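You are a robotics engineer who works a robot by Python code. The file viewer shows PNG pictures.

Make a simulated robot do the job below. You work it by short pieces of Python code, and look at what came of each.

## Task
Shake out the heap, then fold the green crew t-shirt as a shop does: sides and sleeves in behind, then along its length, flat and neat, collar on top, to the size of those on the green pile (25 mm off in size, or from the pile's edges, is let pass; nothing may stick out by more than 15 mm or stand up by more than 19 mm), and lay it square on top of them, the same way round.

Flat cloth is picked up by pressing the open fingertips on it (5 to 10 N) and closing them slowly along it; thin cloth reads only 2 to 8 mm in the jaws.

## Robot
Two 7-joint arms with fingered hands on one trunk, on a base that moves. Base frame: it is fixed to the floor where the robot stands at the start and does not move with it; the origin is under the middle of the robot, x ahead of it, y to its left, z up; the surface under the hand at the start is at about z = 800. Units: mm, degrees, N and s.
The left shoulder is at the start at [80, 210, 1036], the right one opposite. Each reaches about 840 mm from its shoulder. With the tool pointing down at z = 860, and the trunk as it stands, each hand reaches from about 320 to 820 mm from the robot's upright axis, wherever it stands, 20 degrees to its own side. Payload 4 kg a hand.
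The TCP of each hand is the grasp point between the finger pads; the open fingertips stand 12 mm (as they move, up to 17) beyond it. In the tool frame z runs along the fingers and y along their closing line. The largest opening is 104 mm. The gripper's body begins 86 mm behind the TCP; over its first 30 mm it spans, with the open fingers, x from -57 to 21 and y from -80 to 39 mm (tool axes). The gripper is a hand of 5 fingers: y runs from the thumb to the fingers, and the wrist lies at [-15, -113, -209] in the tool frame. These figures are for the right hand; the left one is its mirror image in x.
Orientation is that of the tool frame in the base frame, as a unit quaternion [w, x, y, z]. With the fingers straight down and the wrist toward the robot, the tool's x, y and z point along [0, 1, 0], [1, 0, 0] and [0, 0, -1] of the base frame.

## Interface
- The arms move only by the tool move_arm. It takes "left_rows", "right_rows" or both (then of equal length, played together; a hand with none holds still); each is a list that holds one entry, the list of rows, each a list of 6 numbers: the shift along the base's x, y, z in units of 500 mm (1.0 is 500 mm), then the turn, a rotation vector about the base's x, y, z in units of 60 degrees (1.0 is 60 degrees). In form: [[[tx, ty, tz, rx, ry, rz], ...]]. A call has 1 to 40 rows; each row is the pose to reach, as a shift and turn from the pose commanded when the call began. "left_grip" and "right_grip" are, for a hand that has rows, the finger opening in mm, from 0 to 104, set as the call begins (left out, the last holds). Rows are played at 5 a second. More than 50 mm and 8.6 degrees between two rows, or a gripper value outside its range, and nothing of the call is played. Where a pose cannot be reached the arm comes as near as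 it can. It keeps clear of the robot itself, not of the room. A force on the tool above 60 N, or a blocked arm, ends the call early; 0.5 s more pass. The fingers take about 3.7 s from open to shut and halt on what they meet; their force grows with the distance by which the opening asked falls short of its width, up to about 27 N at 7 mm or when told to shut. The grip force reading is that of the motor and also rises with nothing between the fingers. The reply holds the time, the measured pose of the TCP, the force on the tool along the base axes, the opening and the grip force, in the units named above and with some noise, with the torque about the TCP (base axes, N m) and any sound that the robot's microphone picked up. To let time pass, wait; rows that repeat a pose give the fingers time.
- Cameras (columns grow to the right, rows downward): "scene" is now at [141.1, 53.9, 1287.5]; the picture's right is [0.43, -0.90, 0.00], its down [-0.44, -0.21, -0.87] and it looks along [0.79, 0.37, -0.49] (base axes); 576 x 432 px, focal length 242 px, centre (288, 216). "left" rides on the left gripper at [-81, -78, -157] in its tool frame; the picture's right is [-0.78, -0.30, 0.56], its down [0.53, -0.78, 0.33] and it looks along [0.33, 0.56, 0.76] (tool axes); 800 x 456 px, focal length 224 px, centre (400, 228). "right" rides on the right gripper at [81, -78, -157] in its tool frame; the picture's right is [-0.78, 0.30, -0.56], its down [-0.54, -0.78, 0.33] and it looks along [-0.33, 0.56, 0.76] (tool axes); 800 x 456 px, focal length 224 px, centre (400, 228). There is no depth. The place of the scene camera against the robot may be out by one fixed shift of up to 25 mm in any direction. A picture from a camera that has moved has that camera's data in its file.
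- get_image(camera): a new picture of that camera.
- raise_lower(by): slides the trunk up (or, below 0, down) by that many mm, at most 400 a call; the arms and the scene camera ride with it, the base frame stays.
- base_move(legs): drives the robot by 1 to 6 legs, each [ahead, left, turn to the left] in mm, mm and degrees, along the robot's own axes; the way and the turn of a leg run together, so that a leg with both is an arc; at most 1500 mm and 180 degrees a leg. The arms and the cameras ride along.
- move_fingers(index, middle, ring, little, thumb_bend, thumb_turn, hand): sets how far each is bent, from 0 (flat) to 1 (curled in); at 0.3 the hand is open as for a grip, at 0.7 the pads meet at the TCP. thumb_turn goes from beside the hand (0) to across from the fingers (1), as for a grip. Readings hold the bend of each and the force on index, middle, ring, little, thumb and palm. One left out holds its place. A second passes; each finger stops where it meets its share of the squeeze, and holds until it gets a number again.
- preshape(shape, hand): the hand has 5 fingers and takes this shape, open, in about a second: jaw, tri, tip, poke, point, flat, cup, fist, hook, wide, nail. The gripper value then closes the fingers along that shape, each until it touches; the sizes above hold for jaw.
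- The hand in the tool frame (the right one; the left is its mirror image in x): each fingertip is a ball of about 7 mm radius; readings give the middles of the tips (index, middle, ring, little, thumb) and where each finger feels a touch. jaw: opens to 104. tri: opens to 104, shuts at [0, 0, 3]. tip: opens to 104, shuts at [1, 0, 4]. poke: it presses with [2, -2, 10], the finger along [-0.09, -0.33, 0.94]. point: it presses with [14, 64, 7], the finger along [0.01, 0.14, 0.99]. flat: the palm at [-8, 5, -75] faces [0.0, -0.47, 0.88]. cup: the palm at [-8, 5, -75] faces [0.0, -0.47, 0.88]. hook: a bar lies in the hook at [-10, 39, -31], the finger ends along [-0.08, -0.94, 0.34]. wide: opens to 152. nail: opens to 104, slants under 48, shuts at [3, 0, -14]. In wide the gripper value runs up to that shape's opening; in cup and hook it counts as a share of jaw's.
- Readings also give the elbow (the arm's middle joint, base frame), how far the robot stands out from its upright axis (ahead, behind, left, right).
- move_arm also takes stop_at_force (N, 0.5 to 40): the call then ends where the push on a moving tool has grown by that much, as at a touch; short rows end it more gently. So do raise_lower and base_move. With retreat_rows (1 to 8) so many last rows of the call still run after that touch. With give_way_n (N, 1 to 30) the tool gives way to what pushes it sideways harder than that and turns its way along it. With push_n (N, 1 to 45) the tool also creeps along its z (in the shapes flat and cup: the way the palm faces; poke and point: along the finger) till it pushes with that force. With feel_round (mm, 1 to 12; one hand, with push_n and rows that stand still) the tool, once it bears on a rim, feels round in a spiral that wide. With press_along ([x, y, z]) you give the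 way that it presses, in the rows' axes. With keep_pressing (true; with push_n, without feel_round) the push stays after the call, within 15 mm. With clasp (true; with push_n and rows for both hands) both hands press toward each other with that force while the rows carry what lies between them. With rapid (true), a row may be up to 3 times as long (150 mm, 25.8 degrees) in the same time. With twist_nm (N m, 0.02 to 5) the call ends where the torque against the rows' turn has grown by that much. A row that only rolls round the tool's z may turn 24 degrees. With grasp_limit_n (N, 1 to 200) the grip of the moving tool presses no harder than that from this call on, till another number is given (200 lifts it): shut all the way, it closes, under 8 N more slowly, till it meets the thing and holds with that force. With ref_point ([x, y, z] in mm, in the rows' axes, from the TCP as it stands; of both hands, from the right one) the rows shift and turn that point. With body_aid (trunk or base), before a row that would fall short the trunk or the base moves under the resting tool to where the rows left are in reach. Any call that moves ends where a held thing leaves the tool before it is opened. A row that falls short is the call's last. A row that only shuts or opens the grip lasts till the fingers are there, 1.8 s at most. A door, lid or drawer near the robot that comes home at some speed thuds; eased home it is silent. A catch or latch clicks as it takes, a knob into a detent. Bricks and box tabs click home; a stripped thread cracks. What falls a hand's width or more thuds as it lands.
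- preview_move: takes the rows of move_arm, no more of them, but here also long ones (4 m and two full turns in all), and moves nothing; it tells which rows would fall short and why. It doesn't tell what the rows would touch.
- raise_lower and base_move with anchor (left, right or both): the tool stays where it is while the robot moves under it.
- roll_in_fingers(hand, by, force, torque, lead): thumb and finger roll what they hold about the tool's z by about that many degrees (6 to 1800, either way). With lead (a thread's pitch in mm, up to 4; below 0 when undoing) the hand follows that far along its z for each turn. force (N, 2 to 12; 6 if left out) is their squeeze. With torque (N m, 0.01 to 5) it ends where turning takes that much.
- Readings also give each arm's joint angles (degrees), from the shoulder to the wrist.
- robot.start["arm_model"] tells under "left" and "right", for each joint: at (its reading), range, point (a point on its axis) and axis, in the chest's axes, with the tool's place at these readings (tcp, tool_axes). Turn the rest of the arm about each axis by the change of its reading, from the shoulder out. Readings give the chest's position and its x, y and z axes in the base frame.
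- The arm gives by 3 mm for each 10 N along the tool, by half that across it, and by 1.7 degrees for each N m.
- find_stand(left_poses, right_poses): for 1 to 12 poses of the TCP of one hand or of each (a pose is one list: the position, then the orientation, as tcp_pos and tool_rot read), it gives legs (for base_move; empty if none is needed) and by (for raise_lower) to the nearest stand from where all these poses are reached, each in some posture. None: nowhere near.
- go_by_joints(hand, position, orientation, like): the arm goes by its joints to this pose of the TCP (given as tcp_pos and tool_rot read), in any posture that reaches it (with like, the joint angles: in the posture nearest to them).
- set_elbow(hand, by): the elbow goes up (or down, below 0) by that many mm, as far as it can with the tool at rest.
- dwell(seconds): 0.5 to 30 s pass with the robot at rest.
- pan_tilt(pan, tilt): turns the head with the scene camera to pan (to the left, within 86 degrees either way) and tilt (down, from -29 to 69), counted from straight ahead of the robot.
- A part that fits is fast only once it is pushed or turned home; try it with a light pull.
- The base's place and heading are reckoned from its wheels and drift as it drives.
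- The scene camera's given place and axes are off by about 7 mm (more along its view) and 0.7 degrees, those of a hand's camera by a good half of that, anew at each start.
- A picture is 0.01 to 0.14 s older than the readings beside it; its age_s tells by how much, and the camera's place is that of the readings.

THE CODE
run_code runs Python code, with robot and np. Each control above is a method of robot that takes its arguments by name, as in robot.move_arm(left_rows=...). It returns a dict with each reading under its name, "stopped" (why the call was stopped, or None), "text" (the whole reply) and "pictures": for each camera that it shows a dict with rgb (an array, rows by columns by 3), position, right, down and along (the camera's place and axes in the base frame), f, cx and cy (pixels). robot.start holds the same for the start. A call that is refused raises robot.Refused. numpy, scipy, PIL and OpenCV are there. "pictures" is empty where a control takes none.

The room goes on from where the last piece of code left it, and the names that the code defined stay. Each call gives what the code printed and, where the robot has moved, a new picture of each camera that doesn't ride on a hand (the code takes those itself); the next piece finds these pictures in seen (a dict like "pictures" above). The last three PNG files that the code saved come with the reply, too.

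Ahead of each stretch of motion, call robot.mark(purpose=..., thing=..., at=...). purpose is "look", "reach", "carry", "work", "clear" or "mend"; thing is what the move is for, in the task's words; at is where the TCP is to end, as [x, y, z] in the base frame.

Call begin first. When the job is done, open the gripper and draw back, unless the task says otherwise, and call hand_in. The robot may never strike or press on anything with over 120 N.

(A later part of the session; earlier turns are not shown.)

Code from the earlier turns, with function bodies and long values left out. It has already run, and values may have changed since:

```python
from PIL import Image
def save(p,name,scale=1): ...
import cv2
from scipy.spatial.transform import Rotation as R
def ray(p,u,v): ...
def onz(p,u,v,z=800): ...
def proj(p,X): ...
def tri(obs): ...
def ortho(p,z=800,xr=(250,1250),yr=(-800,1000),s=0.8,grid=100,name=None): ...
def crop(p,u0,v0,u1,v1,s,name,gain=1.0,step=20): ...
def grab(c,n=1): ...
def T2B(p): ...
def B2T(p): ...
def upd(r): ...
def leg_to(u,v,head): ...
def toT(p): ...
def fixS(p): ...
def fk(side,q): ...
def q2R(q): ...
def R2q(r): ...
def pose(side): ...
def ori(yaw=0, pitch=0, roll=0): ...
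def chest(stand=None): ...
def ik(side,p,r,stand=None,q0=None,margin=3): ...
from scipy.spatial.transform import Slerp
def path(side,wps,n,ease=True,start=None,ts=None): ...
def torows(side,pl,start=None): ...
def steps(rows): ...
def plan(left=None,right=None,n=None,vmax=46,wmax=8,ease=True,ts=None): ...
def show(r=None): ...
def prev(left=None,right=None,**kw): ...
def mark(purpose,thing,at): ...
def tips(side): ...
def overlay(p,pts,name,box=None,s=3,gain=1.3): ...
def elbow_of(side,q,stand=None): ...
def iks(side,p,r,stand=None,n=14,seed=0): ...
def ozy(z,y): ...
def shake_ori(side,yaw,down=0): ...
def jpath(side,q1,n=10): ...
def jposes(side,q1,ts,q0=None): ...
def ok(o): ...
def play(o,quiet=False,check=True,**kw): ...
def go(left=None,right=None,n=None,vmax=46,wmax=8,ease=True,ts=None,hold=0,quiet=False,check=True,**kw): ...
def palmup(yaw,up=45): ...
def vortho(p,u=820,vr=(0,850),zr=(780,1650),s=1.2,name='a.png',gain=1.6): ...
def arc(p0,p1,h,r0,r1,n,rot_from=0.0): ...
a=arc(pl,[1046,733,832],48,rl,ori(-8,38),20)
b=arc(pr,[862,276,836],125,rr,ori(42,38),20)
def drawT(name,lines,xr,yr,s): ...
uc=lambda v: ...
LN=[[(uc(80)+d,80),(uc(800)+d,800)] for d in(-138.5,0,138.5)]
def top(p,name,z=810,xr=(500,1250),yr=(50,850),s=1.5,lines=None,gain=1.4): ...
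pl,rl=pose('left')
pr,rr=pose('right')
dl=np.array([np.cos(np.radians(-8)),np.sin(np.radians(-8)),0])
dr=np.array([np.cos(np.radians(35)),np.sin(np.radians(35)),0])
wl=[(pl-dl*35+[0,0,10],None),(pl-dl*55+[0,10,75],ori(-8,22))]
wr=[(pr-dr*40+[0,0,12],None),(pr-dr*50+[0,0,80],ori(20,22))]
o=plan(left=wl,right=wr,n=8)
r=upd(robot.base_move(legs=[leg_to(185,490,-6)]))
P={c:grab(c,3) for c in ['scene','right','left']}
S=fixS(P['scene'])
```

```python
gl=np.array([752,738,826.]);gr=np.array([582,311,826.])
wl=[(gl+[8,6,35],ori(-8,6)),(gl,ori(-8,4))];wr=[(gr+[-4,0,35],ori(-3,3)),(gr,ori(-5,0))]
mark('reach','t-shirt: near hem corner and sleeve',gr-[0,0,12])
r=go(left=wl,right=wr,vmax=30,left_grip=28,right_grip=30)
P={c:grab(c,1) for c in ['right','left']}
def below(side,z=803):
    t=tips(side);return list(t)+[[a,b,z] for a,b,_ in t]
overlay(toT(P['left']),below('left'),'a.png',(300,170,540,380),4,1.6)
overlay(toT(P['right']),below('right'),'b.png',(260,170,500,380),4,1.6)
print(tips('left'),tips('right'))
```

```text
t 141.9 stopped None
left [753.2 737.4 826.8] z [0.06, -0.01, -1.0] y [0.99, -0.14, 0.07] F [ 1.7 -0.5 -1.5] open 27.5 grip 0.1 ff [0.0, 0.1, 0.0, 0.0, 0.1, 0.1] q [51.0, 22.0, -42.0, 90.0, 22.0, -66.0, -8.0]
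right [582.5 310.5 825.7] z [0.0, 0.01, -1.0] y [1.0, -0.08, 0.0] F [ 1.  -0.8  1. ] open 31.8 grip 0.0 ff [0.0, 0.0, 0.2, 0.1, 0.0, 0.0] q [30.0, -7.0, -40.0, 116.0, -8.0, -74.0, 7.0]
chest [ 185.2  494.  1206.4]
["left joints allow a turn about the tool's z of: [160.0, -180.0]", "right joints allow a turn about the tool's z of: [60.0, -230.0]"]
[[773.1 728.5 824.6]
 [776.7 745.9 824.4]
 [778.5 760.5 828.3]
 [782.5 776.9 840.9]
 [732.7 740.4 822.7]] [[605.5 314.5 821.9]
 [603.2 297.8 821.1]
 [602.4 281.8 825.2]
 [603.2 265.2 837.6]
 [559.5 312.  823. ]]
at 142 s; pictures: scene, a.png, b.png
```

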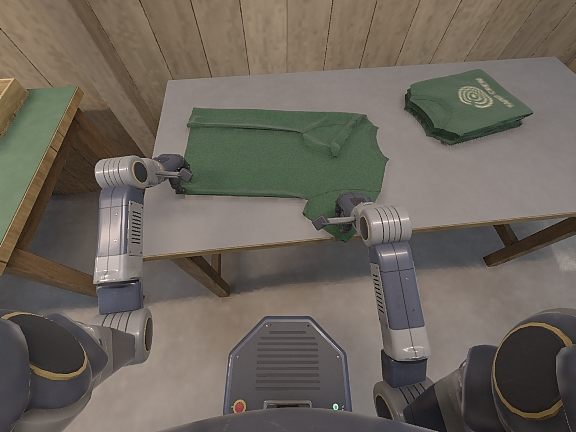

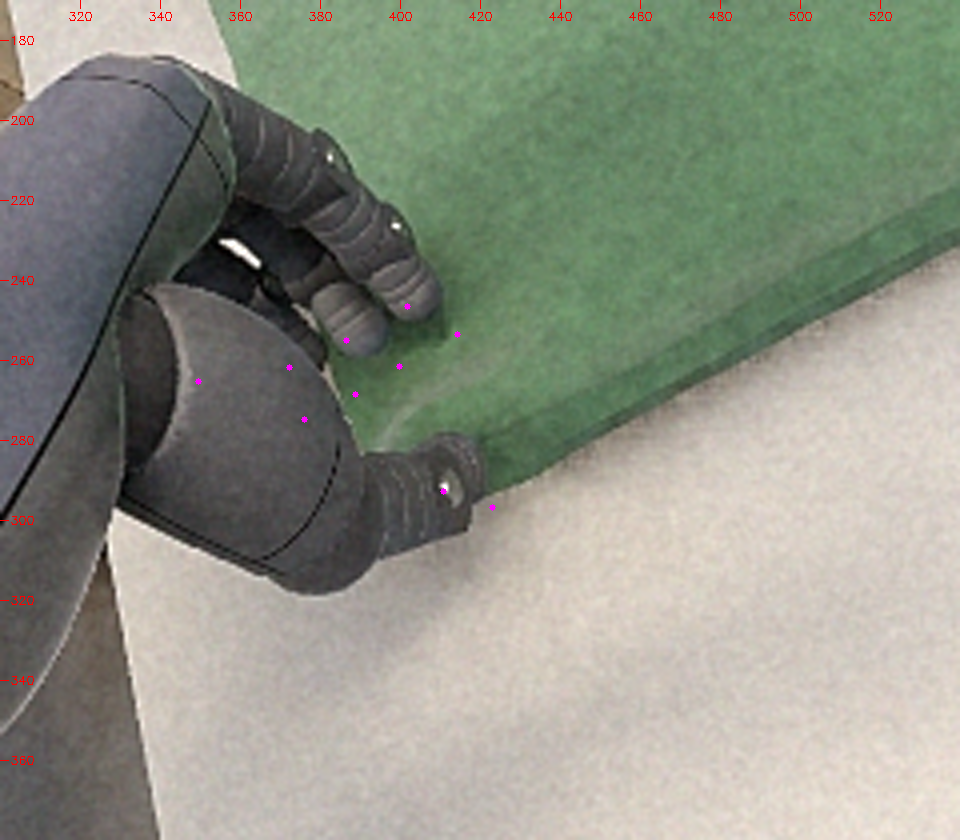

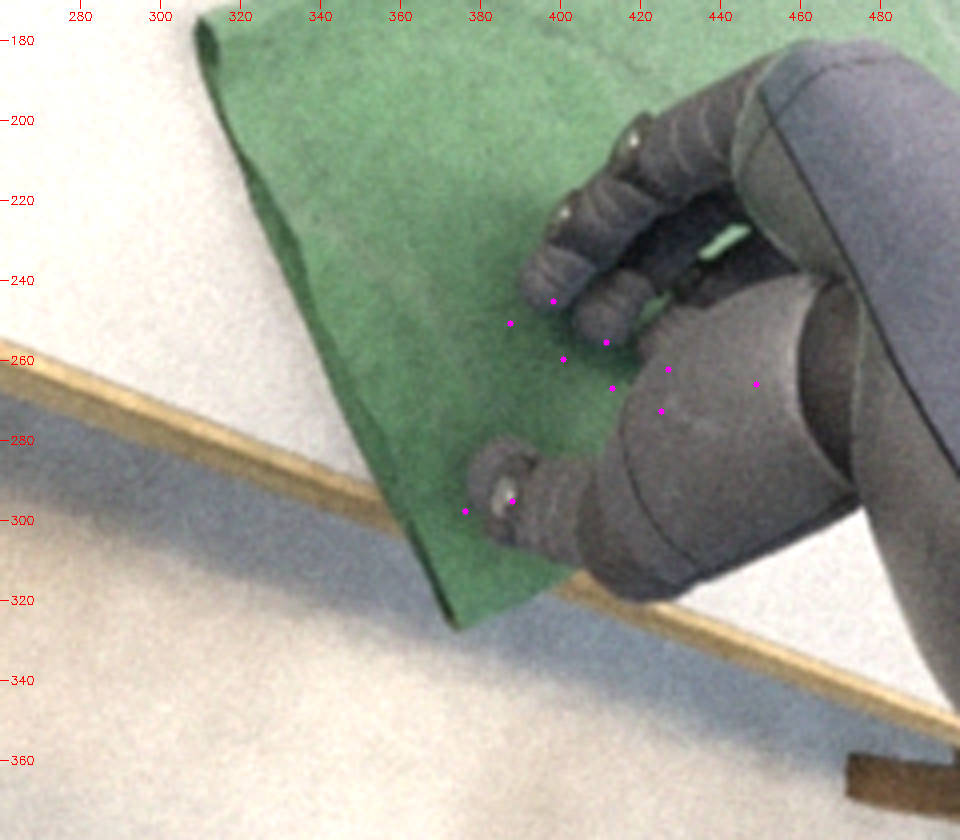

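```python
pl,rl=pose('left');pr,rr=pose('right')
mark('reach','t-shirt: near hem corner and sleeve',pr-[0,0,12])
r=go(left=[(pl+[-4,0,-6],None)],right=[(pr+[-1,0,-5],None)],n=2,hold=4,push_n=6)
P={c:grab(c,1) for c in ['right','left']}
overlay(toT(P['left']),tips('left'),'a.png',(300,170,540,380),3,1.6)
overlay(toT(P['right']),tips('right'),'b.png',(260,170,500,380),3,1.6)
print(tips('left'),tips('right'))
```

```text
t 143.6 stopped None
left [749.5 736.7 814. ] z [0.06, -0.01, -1.0] y [0.99, -0.14, 0.07] F [-0.1 -0.2  7.1] open 26.4 grip 0.0 ff [0.0, 0.0, 0.1, 0.0, 6.9, 0.0] q [51.0, 21.0, -42.0, 90.0, 21.0, -64.0, -10.0]
right [581.2 310.2 816.4] z [0.0, 0.01, -1.0] y [1.0, -0.08, 0.0] F [-0.2  0.   1.2] open 31.8 grip 0.1 ff [0.0, 0.0, 0.0, 0.1, 0.0, 0.1] q [30.0, -8.0, -39.0, 115.0, -9.0, -72.0, 6.0]
chest [ 184.   493.6 1206.5]
["left joints allow a turn about the tool's z of: [160.0, -180.0]", "right joints allow a turn about the tool's z of: [70.0, -230.0]"]
[[769.3 727.8 811.8]
 [772.9 745.1 811.6]
 [774.8 759.7 815.5]
 [778.8 776.2 828.1]
 [729.  739.7 809.9]] [[604.2 314.1 812.6]
 [601.9 297.4 811.8]
 [601.1 281.4 815.9]
 [601.9 264.8 828.3]
 [558.2 311.7 813.7]]
at 144 s; pictures: scene, a.png, b.png
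```

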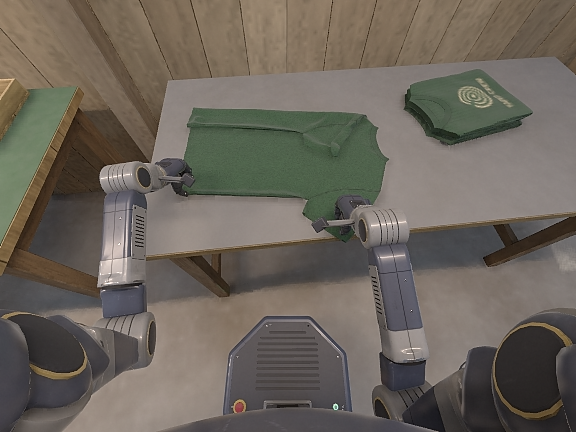

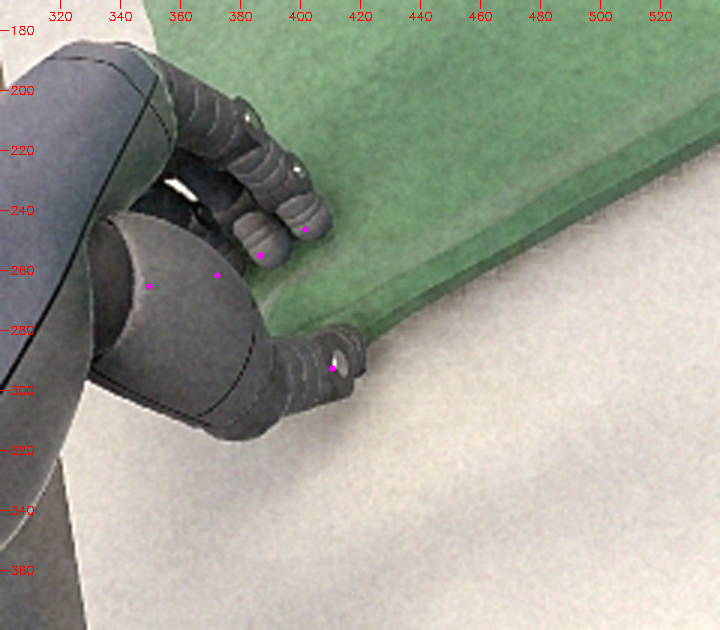

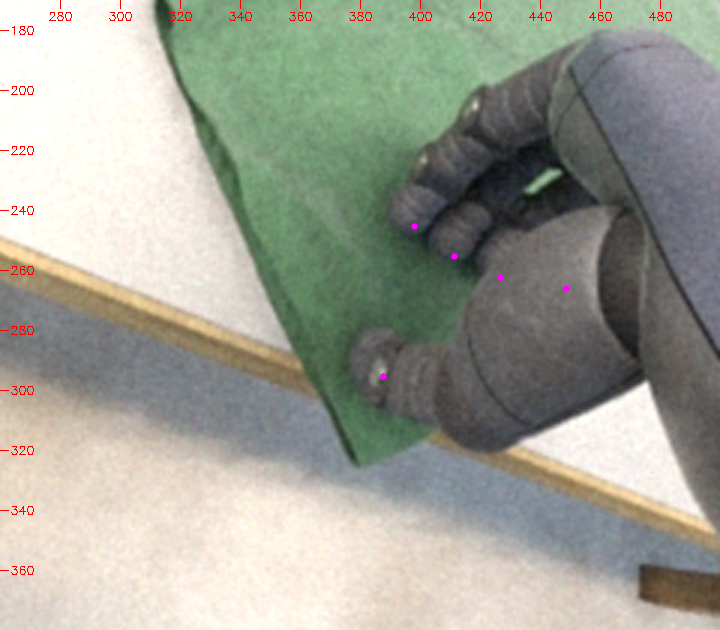

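```python
def rel(d): return [*(T2B(d)/500).tolist(),0,0,0]
r=play(dict(right_rows=[[rel([0,0,-2.5])]*4]),check=False,push_n=6)
n=6
o=dict(left_rows=[[rel(np.array([7,-1,0])*min(1,(i+1)/4)) for i in range(n)]],right_rows=[[rel(np.array([6,0,0])*min(1,(i+1)/4)) for i in range(n)]])
r=play(o,check=False,push_n=6,left_grip=0,right_grip=0)
P={c:grab(c,1) for c in ['right','left']}
overlay(toT(P['left']),tips('left'),'a.png',(300,170,540,380),3,1.6)
overlay(toT(P['right']),tips('right'),'b.png',(260,170,500,380),3,1.6)
```

```text
t 144.7 stopped None
left [749.6 736.7 814.1] z [0.07, -0.01, -1.0] y [0.99, -0.14, 0.07] F [ 0.2 -0.5  7.5] open 26.2 grip 0.0 ff [0.0, 0.0, 0.1, 0.0, 7.1, 0.0] q [51.0, 21.0, -42.0, 90.0, 21.0, -64.0, -10.0]
right [581.3 310.3 811.4] z [0.0, 0.0, -1.0] y [1.0, -0.08, 0.0] F [ 0.9 -0.2  4. ] open 31.8 grip 0.0 ff [0.0, 0.1, 0.0, 0.1, 0.1, 0.0] q [30.0, -8.0, -39.0, 114.0, -9.0, -70.0, 6.0]
chest [ 183.9  493.6 1206.6]
["right joints allow a turn about the tool's z of: [70.0, -230.0]"]
t 146.4 stopped None
left [757.1 735.8 813.9] z [0.07, -0.01, -1.0] y [0.99, -0.14, 0.07] F [-1.1 -2.6  4.3] open 0.0 grip 27.1 ff [0.0, 0.1, 0.0, 0.0, 2.3, 0.0] q [50.0, 22.0, -42.0, 88.0, 21.0, -64.0, -9.0]
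right [588.2 309.9 812.4] z [0.0, 0.01, -1.0] y [1.0, -0.08, 0.0] F [ 0.8 -0.4  7.9] open 0.0 grip 14.1 ff [0.0, 0.0, 0.1, 0.1, 0.1, 0.0] q [30.0, -7.0, -40.0, 113.0, -8.0, -71.0, 7.0]
chest [ 183.8  494.  1206.5]
["left joints allow a turn about the tool's z of: [150.0, -180.0]", "right joints allow a turn about the tool's z of: [70.0, -230.0]"]
at 147 s; pictures: scene, a.png, b.png
```

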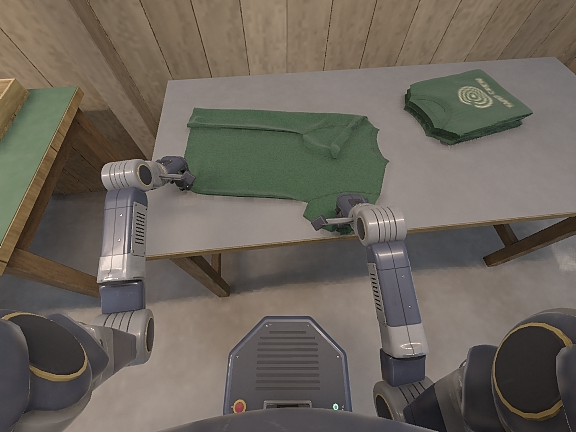

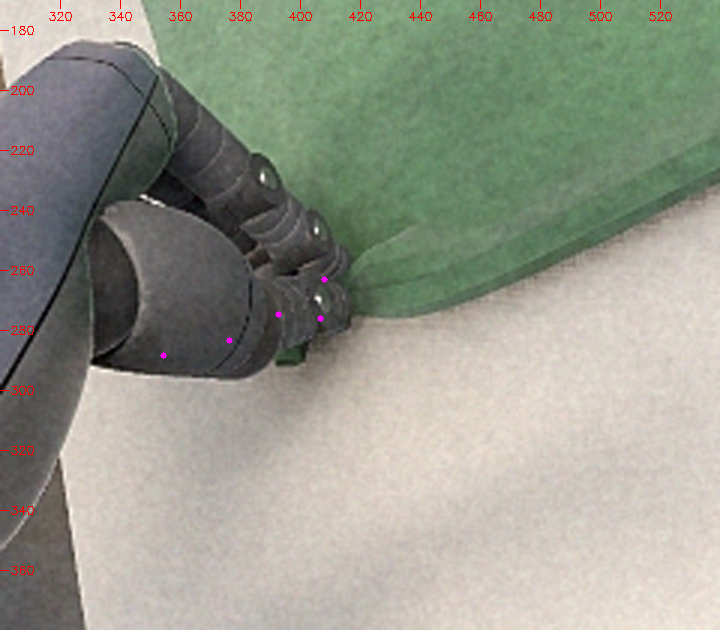

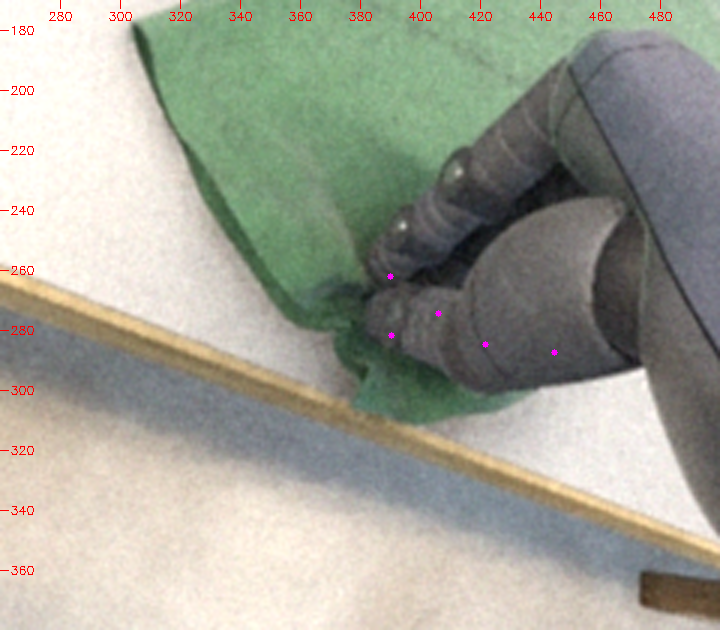

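```python
pl,rl=pose('left');pr,rr=pose('right')
a=arc(pl,[866,721,828],48,rl,ori(-8,0),20);b=arc(pr,[886,263,842],118,rr,ori(-10,4),20)
print([round(np.linalg.norm(x[0]-y[0])) for x,y in zip(a,b)])
o=dict(left_rows=[torows('left',a)],right_rows=[torows('right',b)]);print(steps(o['right_rows'][0]))
mark('work','t-shirt: fold the near side and sleeve in',b[-1][0])
r=play(o)
P={c:grab(c,2) for c in ['scene','right','left']};P13=dict(P)
S=fixS(P['scene'])
uc=lambda v:870+0.1615*(v-110)
LN=[[(uc(80)+d,80),(uc(800)+d,800)] for d in(-141,0,135)]
top(S,'a.png',z=808,xr=(600,1200),lines=LN)
crop(P['right'],0,0,800,456,1.5,'b.png',1.5,50);crop(P['left'],0,0,800,456,1.5,'c.png',1.5,50)
```

```text
[458, 457, 456, 456, 455, 455, 454, 454, 454, 455, 455, 455, 456, 456, 456, 457, 457, 458, 458, 459]
(np.float64(24.990304483862985), np.float64(0.5262376549387352))
t 151.7 stopped None
left [866.  721.2 824.6] z [-0.0, 0.0, -1.0] y [0.99, -0.14, -0.0] F [ 1.7  1.6 -0.6] open 0.0 grip 27.3 ff [0.1, 0.0, 0.1, 0.1, 0.0, 0.1] q [32.0, 45.0, -38.0, 59.0, 27.0, -60.0, -2.0]
right [885.3 263.5 839.1] z [0.06, -0.02, -1.0] y [0.98, -0.18, 0.06] F [0.2 0.9 1.6] open 0.0 grip 26.9 ff [0.1, 0.2, 0.0, 0.1, 0.0, 0.0] q [7.0, 53.0, -32.0, 45.0, 9.0, -54.0, 24.0]
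chest [ 186.8  493.8 1206. ]
["left joints allow a turn about the tool's z of: [60.0, -90.0]", "right joints allow a turn about the tool's z of: [50.0, -60.0]"]
at 152 s; pictures: scene, a.png, b.png, c.png
```

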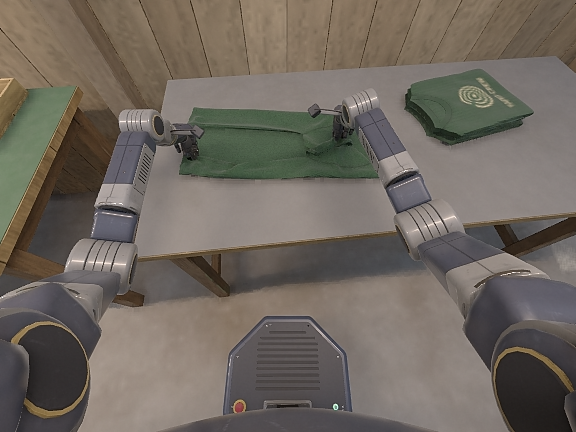

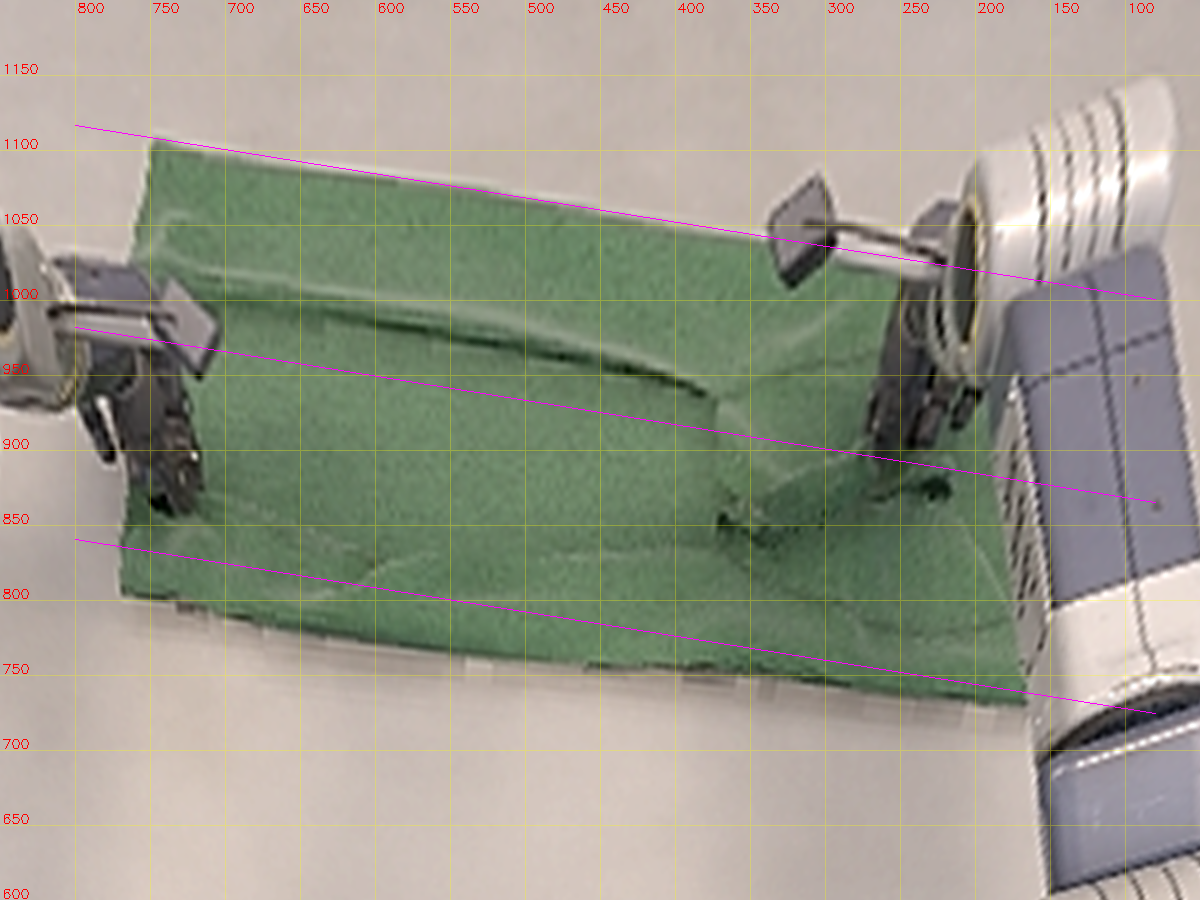

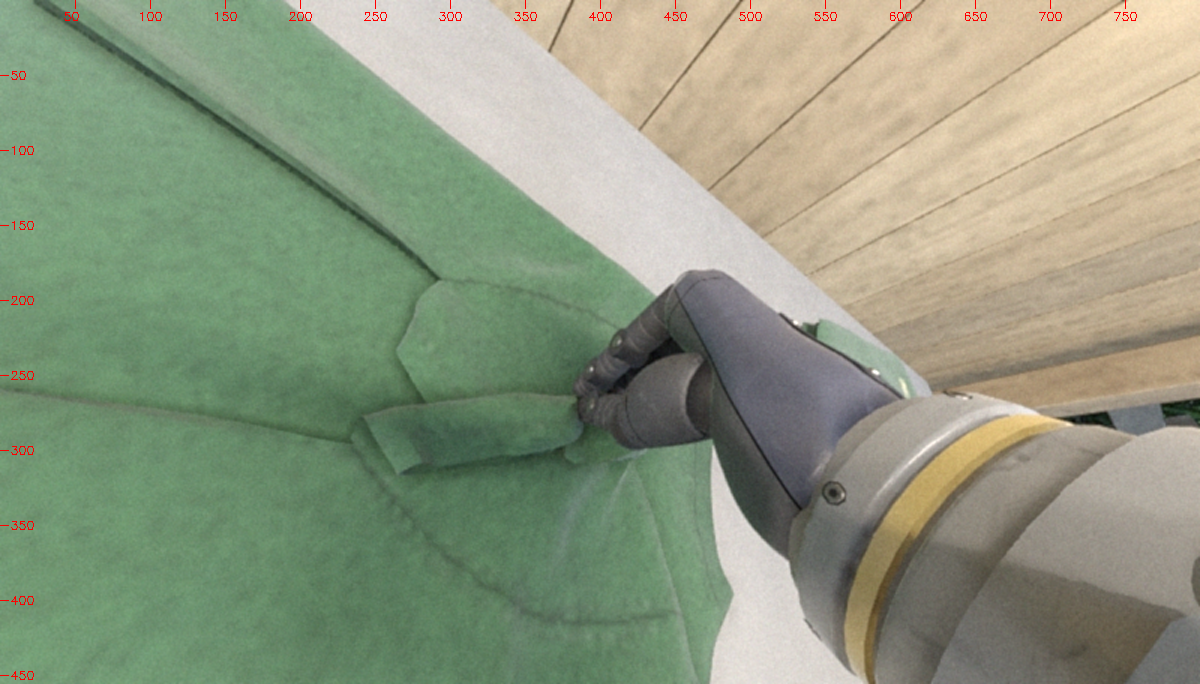

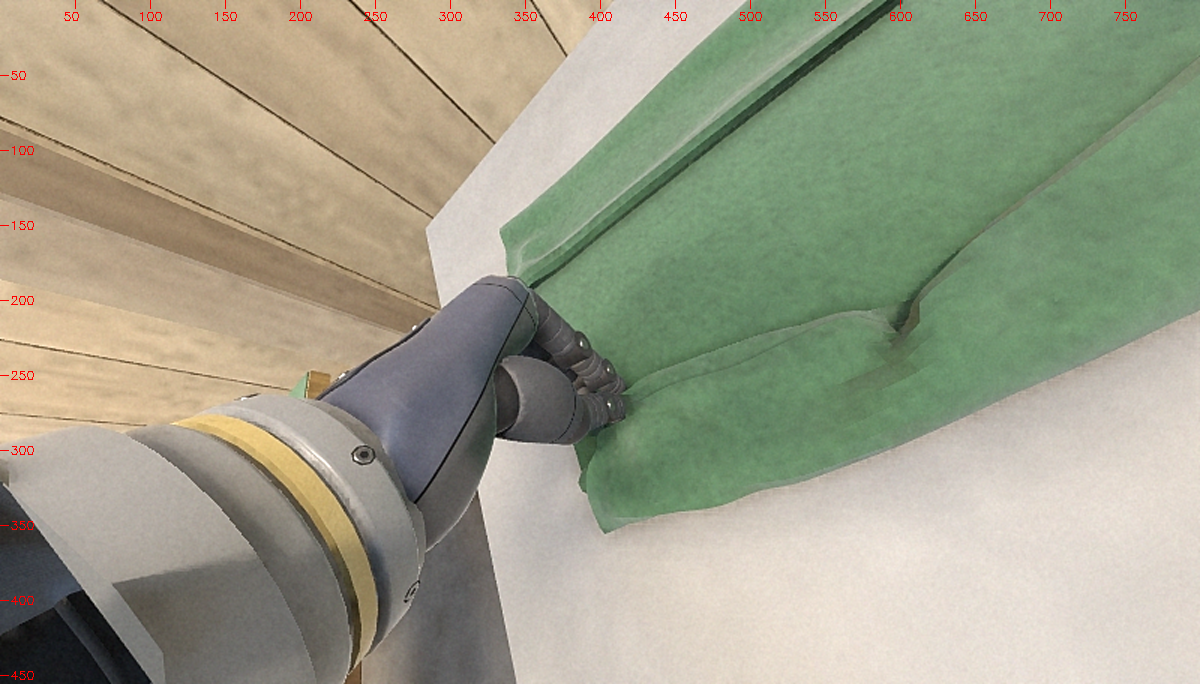

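```python
pl,rl=pose('left');pr,rr=pose('right')
a=arc(pl,[926,719,830],18,rl,rl,9);b=arc(pr,[912,252,842],14,rr,ori(-10,6),9)
o=dict(left_rows=[torows('left',a)],right_rows=[torows('right',b)])
mark('work','t-shirt: fold the near side and sleeve in',b[-1][0])
r=play(o)
P={c:grab(c,2) for c in ['scene','right','left']};P13=dict(P)
S=fixS(P['scene'])
top(S,'a.png',z=808,xr=(650,1200),lines=LN)
crop(P['right'],0,0,800,456,1.5,'b.png',1.5,50);crop(P['left'],0,0,800,456,1.5,'c.png',1.5,50)
```

```text
t 154.8 stopped None
left [925.7 719.4 829.5] z [-0.0, 0.0, -1.0] y [0.99, -0.14, -0.0] F [ 2.1  0.3 -0.8] open 0.0 grip 26.8 ff [0.1, 0.0, 0.1, 0.0, 0.0, 0.1] q [23.0, 57.0, -36.0, 37.0, 33.0, -52.0, -6.0]
right [912.5 252.  841.4] z [0.1, -0.02, -0.99] y [0.98, -0.17, 0.1] F [-0.9 -0.1  2.3] open 0.0 grip 26.8 ff [0.0, 0.1, 0.0, 0.0, 0.1, 0.0] q [5.0, 57.0, -31.0, 36.0, 10.0, -48.0, 22.0]
chest [ 187.4  493.7 1206.4]
["left joints allow a turn about the tool's z of: [30.0, -60.0]", "right joints allow a turn about the tool's z of: [40.0, -40.0]"]
at 155 s; pictures: scene, a.png, b.png, c.png
```

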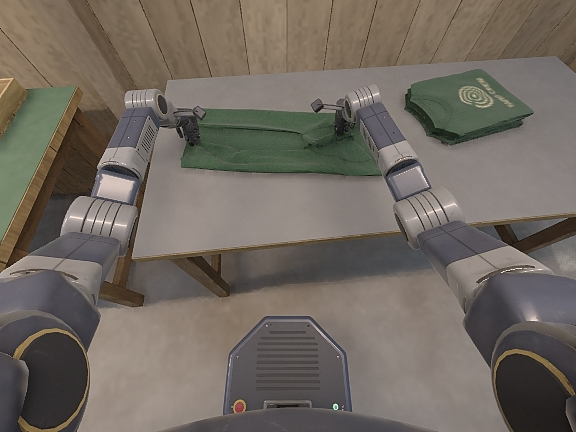

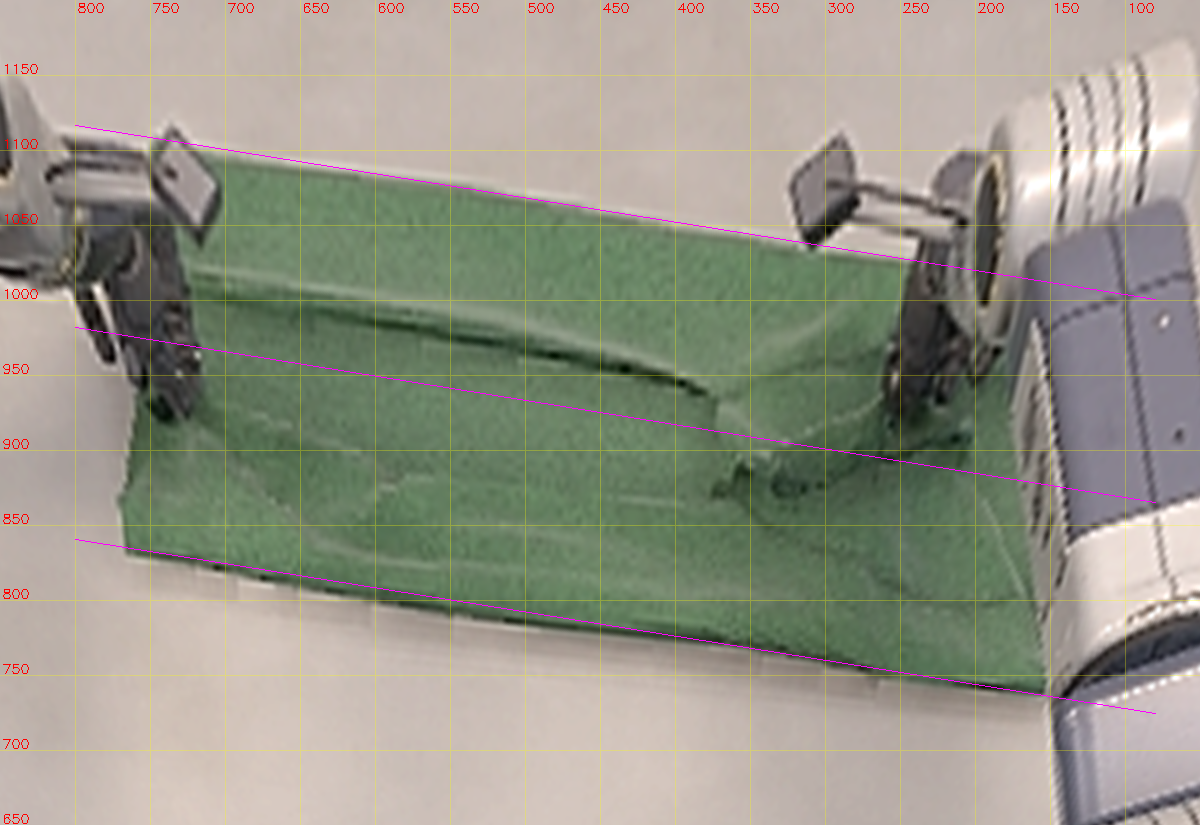

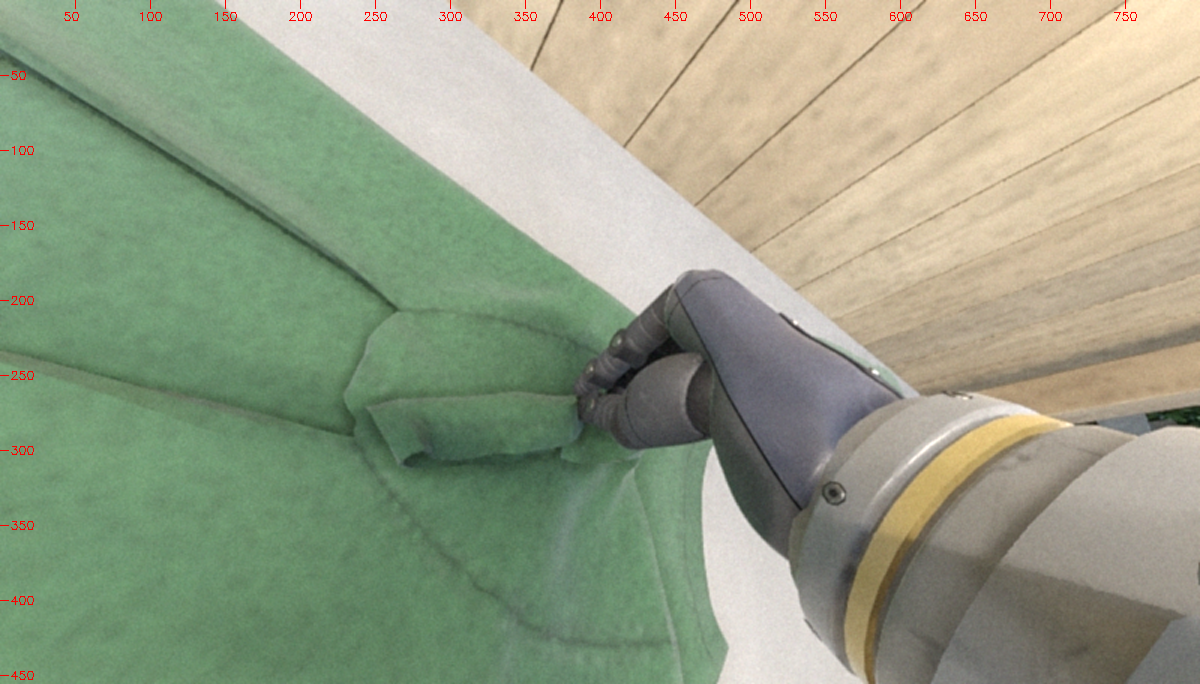

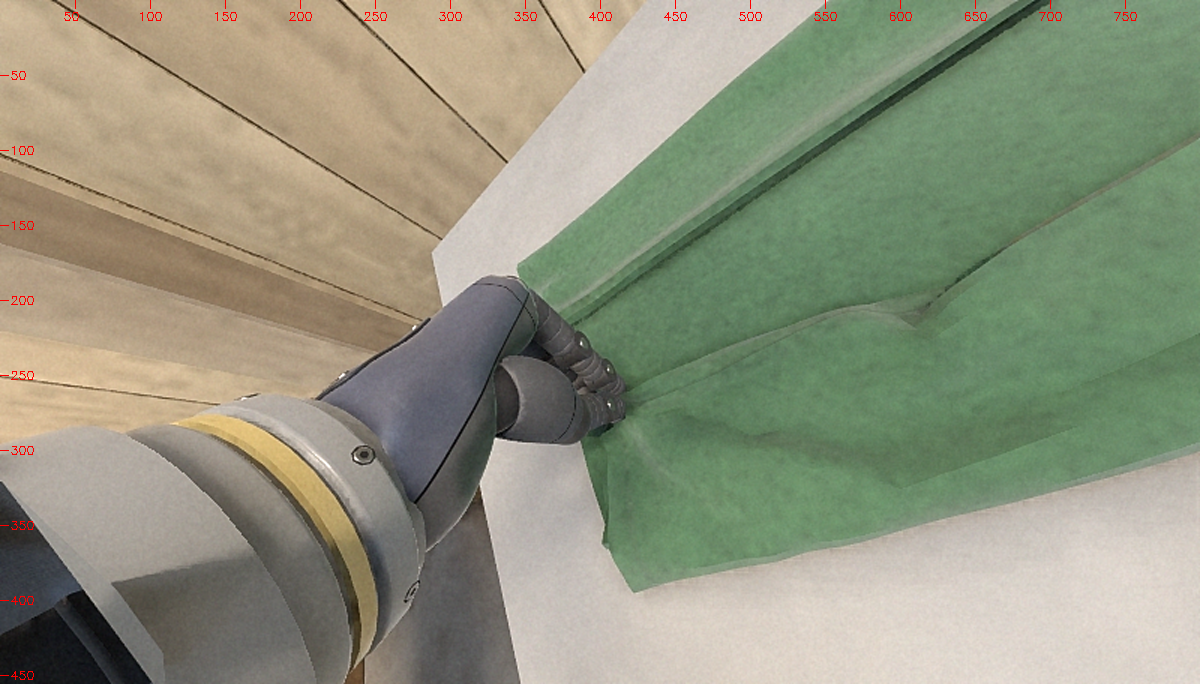

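```python
pl,rl=pose('left');pr,rr=pose('right')
wl=[(pl+[32,-4,3],ori(-8,10)),(pl+[30,10,70],ori(-8,12))]
wr=[(pr+[45,5,2],ori(-6,20)),(pr+[35,15,65],ori(-4,20))]
o=plan(left=wl,right=wr,n=8)
for k in o:o[k][0]=[[0]*6]*2+o[k][0]
mark('clear','t-shirt: near side',wr[-1][0])
r=play(o,left_grip=26,right_grip=26)
P={c:grab(c,2) for c in ['scene','right','left']};P14=dict(P)
S=fixS(P['scene'])
top(S,'a.png',z=808,xr=(650,1200),lines=LN)
crop(P['right'],100,150,560,456,2.6,'b.png',1.6,50);crop(P['left'],300,100,800,456,2.2,'c.png',1.6,50)
```

```text
t 157.9 stopped None
left [955.  728.9 899.2] z [0.21, -0.02, -0.98] y [0.97, -0.14, 0.21] F [ 0.3  0.9 -1.7] open 27.4 grip 0.2 ff [0.1, 0.0, 0.0, 0.0, 0.0, 0.0] q [27.0, 56.0, -34.0, 47.0, 32.0, -48.0, -6.0]
right [947.6 266.7 907. ] z [0.34, -0.02, -0.94] y [0.94, -0.07, 0.35] F [ 0.   0.7 -0.3] open 26.4 grip 0.0 ff [0.0, 0.0, 0.0, 0.0, 0.0, 0.1] q [8.0, 56.0, -34.0, 44.0, 10.0, -39.0, 21.0]
chest [ 187.3  493.7 1206.7]
["left joints allow a turn about the tool's z of: [40.0, -80.0]", "right joints allow a turn about the tool's z of: [60.0, -50.0]"]
at 158 s; pictures: scene, a.png, b.png, c.png
```

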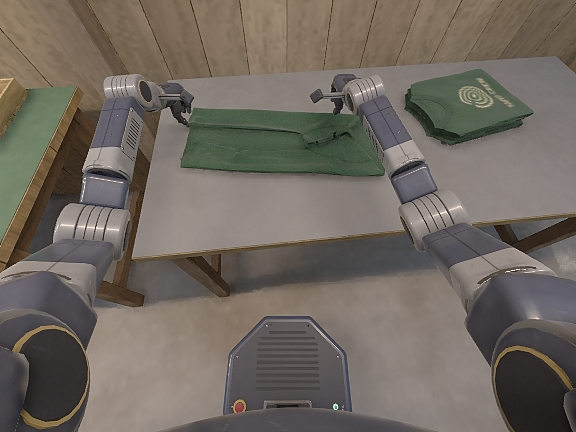

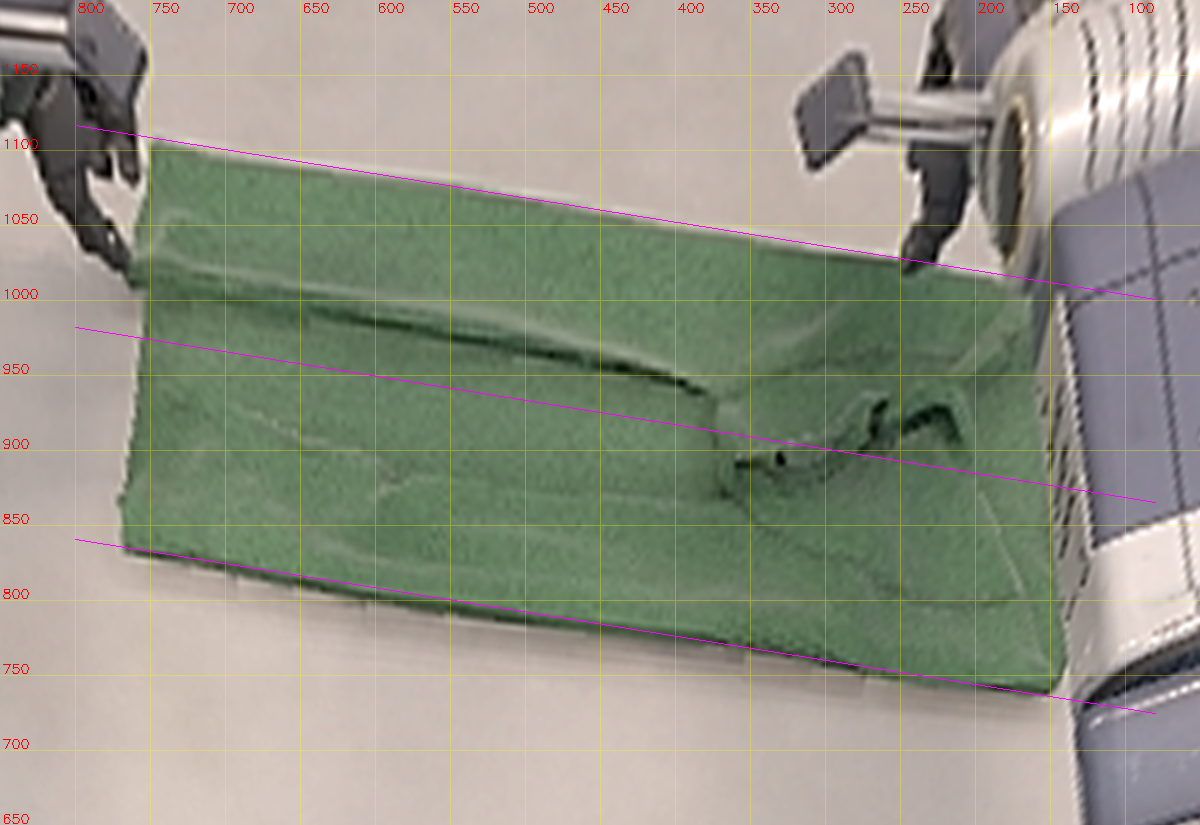

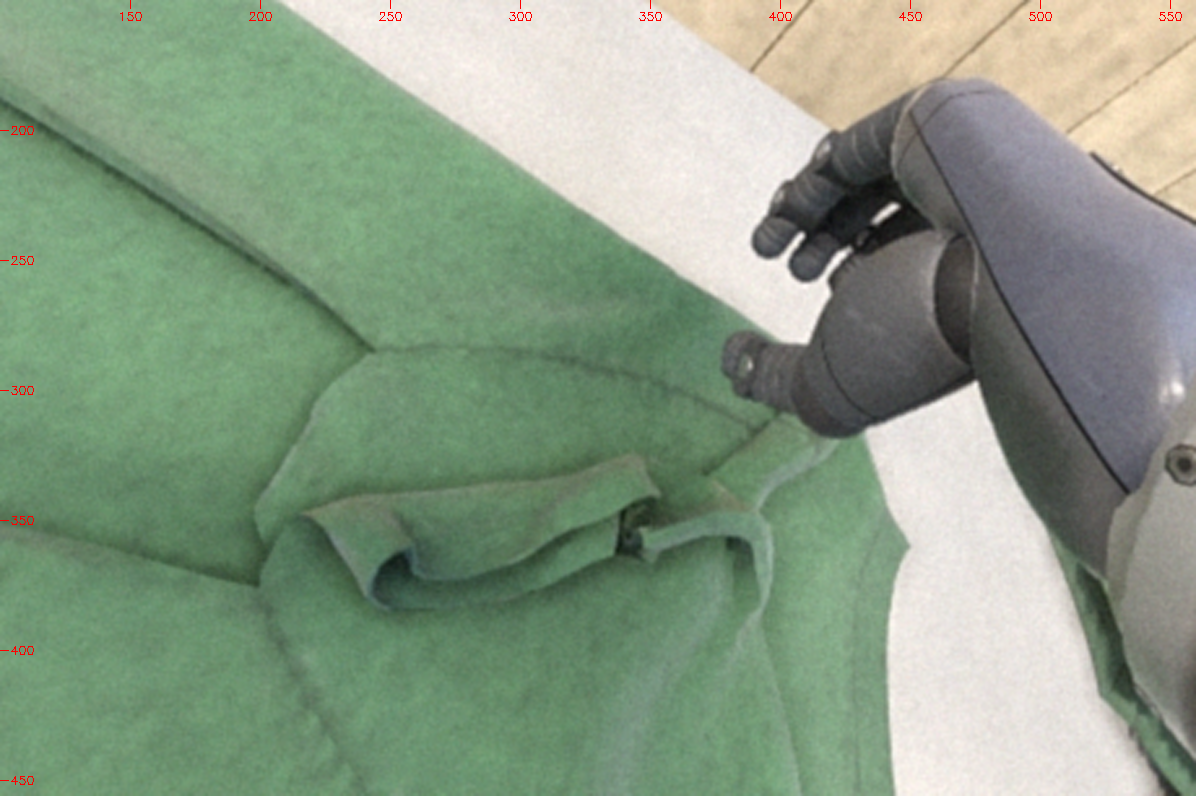

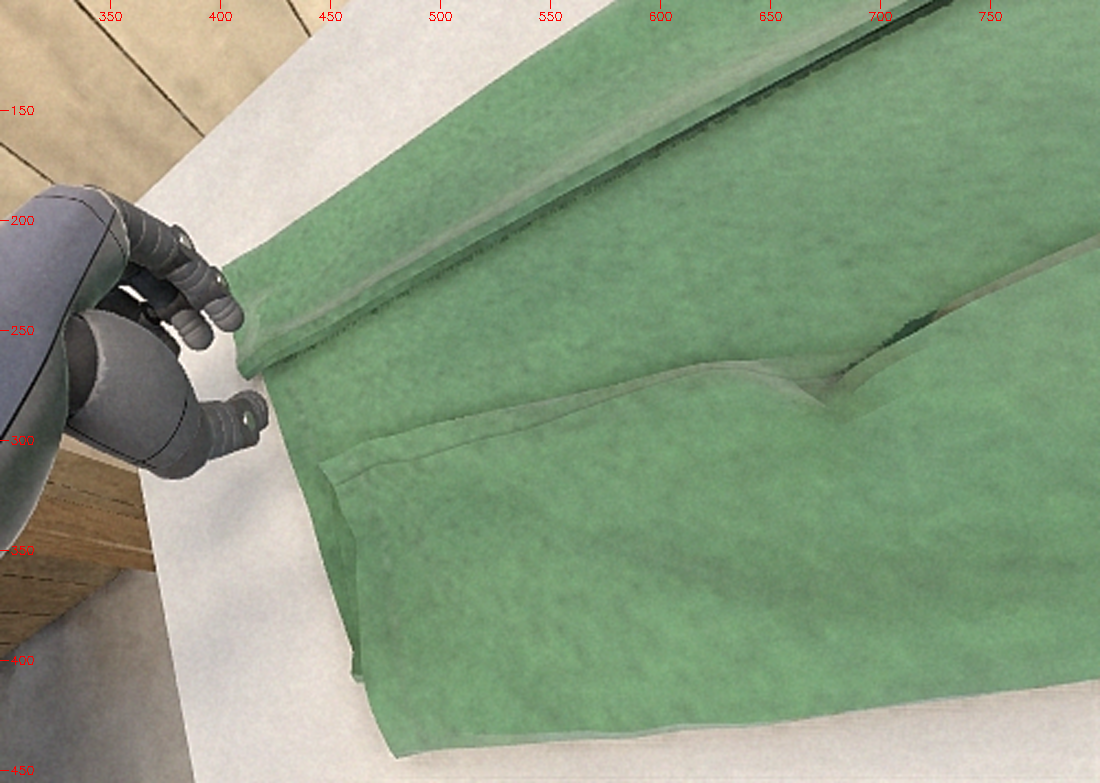

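```python
S=fixS(P14['scene']);Rr=toT(P14['right']);Rb=toT(P13['right']);Lc=toT(P14['left'])
crop(S,290,105,390,165,12,'a.png',1.9,10)
print('strip corner',tri([(Rr,216,347),(Rb,244,270)]),'seam pt',tri([(Rr,244,285),(Rb,265,206)]),'armpit',tri([(Rr,199,375),(Rb,236,290)]),'mouth',tri([(Rr,246,384),(Rb,269,311)]))
def chk(stand,L=(),Rr_=()):
    for side,ps in(('left',L),('right',Rr_)):
        q0=np.array([20,50,-20,60,30,-60,0.]) 
        for p,r_ in ps:
            q,e=ik(side,p,r_,stand,q0=q0);q0=q
            print('  ',side,np.array(p,float),'err',round(e,1),np.round(q).tolist(),'elbow',elbow_of(side,q,stand))
for st in [(425,450,25,1206),(425,450,35,1206),(425,450,25,1130)]:
    print(st)
    chk(st,[([852,755,813],ori(-85)),([830,620,950],ori(-85))],[([845,285,831],ori(80)),([965,310,831],ori(80)),([1075,738,813],ori(67)),([1055,600,950],ori(67))])
```

```text
strip corner (array([887. , 355.8, 812.2]), [1.5549282214118738, 1.5549282214117017]) seam pt (array([938.4, 363.5, 810.6]), [0.6035689525641336, 0.6035689525638103]) armpit (array([877.9, 355.4, 782.3]), [0.47465932867346006, 0.4746593286733642]) mouth (array([840.3, 346.4, 956.7]), [0.9360243210113535, 0.9360243210113222])
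(425, 450, 25, 1206)
   left [852. 755. 813.] err 0.0 [15.0, 47.0, -37.0, 52.0, 64.0, -96.0, -94.0] elbow [562.5 816.7 992.5]
   left [830. 620. 950.] err 0.0 [6.0, 49.0, -36.0, 80.0, 68.0, -104.0, -60.0] elbow [588.3 792.8 997.7]
   right [845. 285. 831.] err 0.0 [101.0, 10.0, -55.0, 107.0, 49.0, -112.0, -82.0] elbow [581.5 248.8 908.1]
   right [965. 310. 831.] err 0.0 [72.0, 32.0, -48.0, 84.0, 60.0, -95.0, -71.0] elbow [676.2 172.9 943.9]
   right [1075.  738.  813.] err 0.0 [-9.0, 70.0, -42.0, 6.0, 65.0, -44.0, -42.0] elbow [ 822.9  435.8 1088.9]
   right [1055.  600.  950.] err 0.0 [24.0, 61.0, -48.0, 66.0, 56.0, -74.0, -20.0] elbow [ 842.   278.7 1047. ]
(425, 450, 35, 1206)
   left [852. 755. 813.] err 0.0 [-1.0, 56.0, -36.0, 36.0, 66.0, -92.0, -99.0] elbow [ 562.6  808.6 1024.5]
   left [830. 620. 950.] err 0.0 [-7.0, 55.0, -36.0, 69.0, 68.0, -101.0, -64.0] elbow [ 573.6  786.1 1020.1]
   right [845. 285. 831.] err 0.0 [-41.0, -23.0, 94.0, 108.0, 63.0, -105.0, -79.0] elbow [564.  213.7 929. ]
   right [965. 310. 831.] err 0.0 [-80.0, -39.0, 110.0, 88.0, 72.0, -88.0, -70.0] elbow [672.3 145.1 969.3]
   right [1075.  738.  813.] err 175.2 [-104.0, -23.0, 90.0, 88.0, 39.0, -25.0, -25.0] elbow [687.3 230.  929.2]
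   right [1055.  600.  950.] err 90.5 [-104.0, -63.0, 92.0, 98.0, 73.0, -42.0, -14.0] elbow [ 800.7  130.9 1068.4]
(425, 450, 25, 1130)
   left [852. 755. 813.] err 0.0 [18.0, 53.0, -40.0, 59.0, 70.0, -102.0, -85.0] elbow [570.  837.8 938.5]
   left [830. 620. 950.] err 0.0 [6.0, 60.0, -37.0, 81.0, 77.0, -108.0, -51.0] elbow [618.  812.6 966.4]
   right [845. 285. 831.] err 0.0 [100.0, 26.0, -60.0, 114.0, 68.0, -112.0, -62.0] elbow [602.2 166.6 856.3]
   right [965. 310. 831.] err 0.0 [75.0, 43.0, -54.0, 90.0, 71.0, -97.0, -59.0] elbow [700.9 129.7 902.8]
   right [1075.  738.  813.] err 0.0 [-2.0, 72.0, -53.0, 24.0, 65.0, -53.0, -27.0] elbow [ 845.5  402.4 1024.4]
   right [1055.  600.  950.] err 0.0 [25.0, 70.0, -49.0, 66.0, 62.0, -80.0, -16.0] elbow [ 865.5  277.8 1017.1]
at 158 s; pictures: a.png
```

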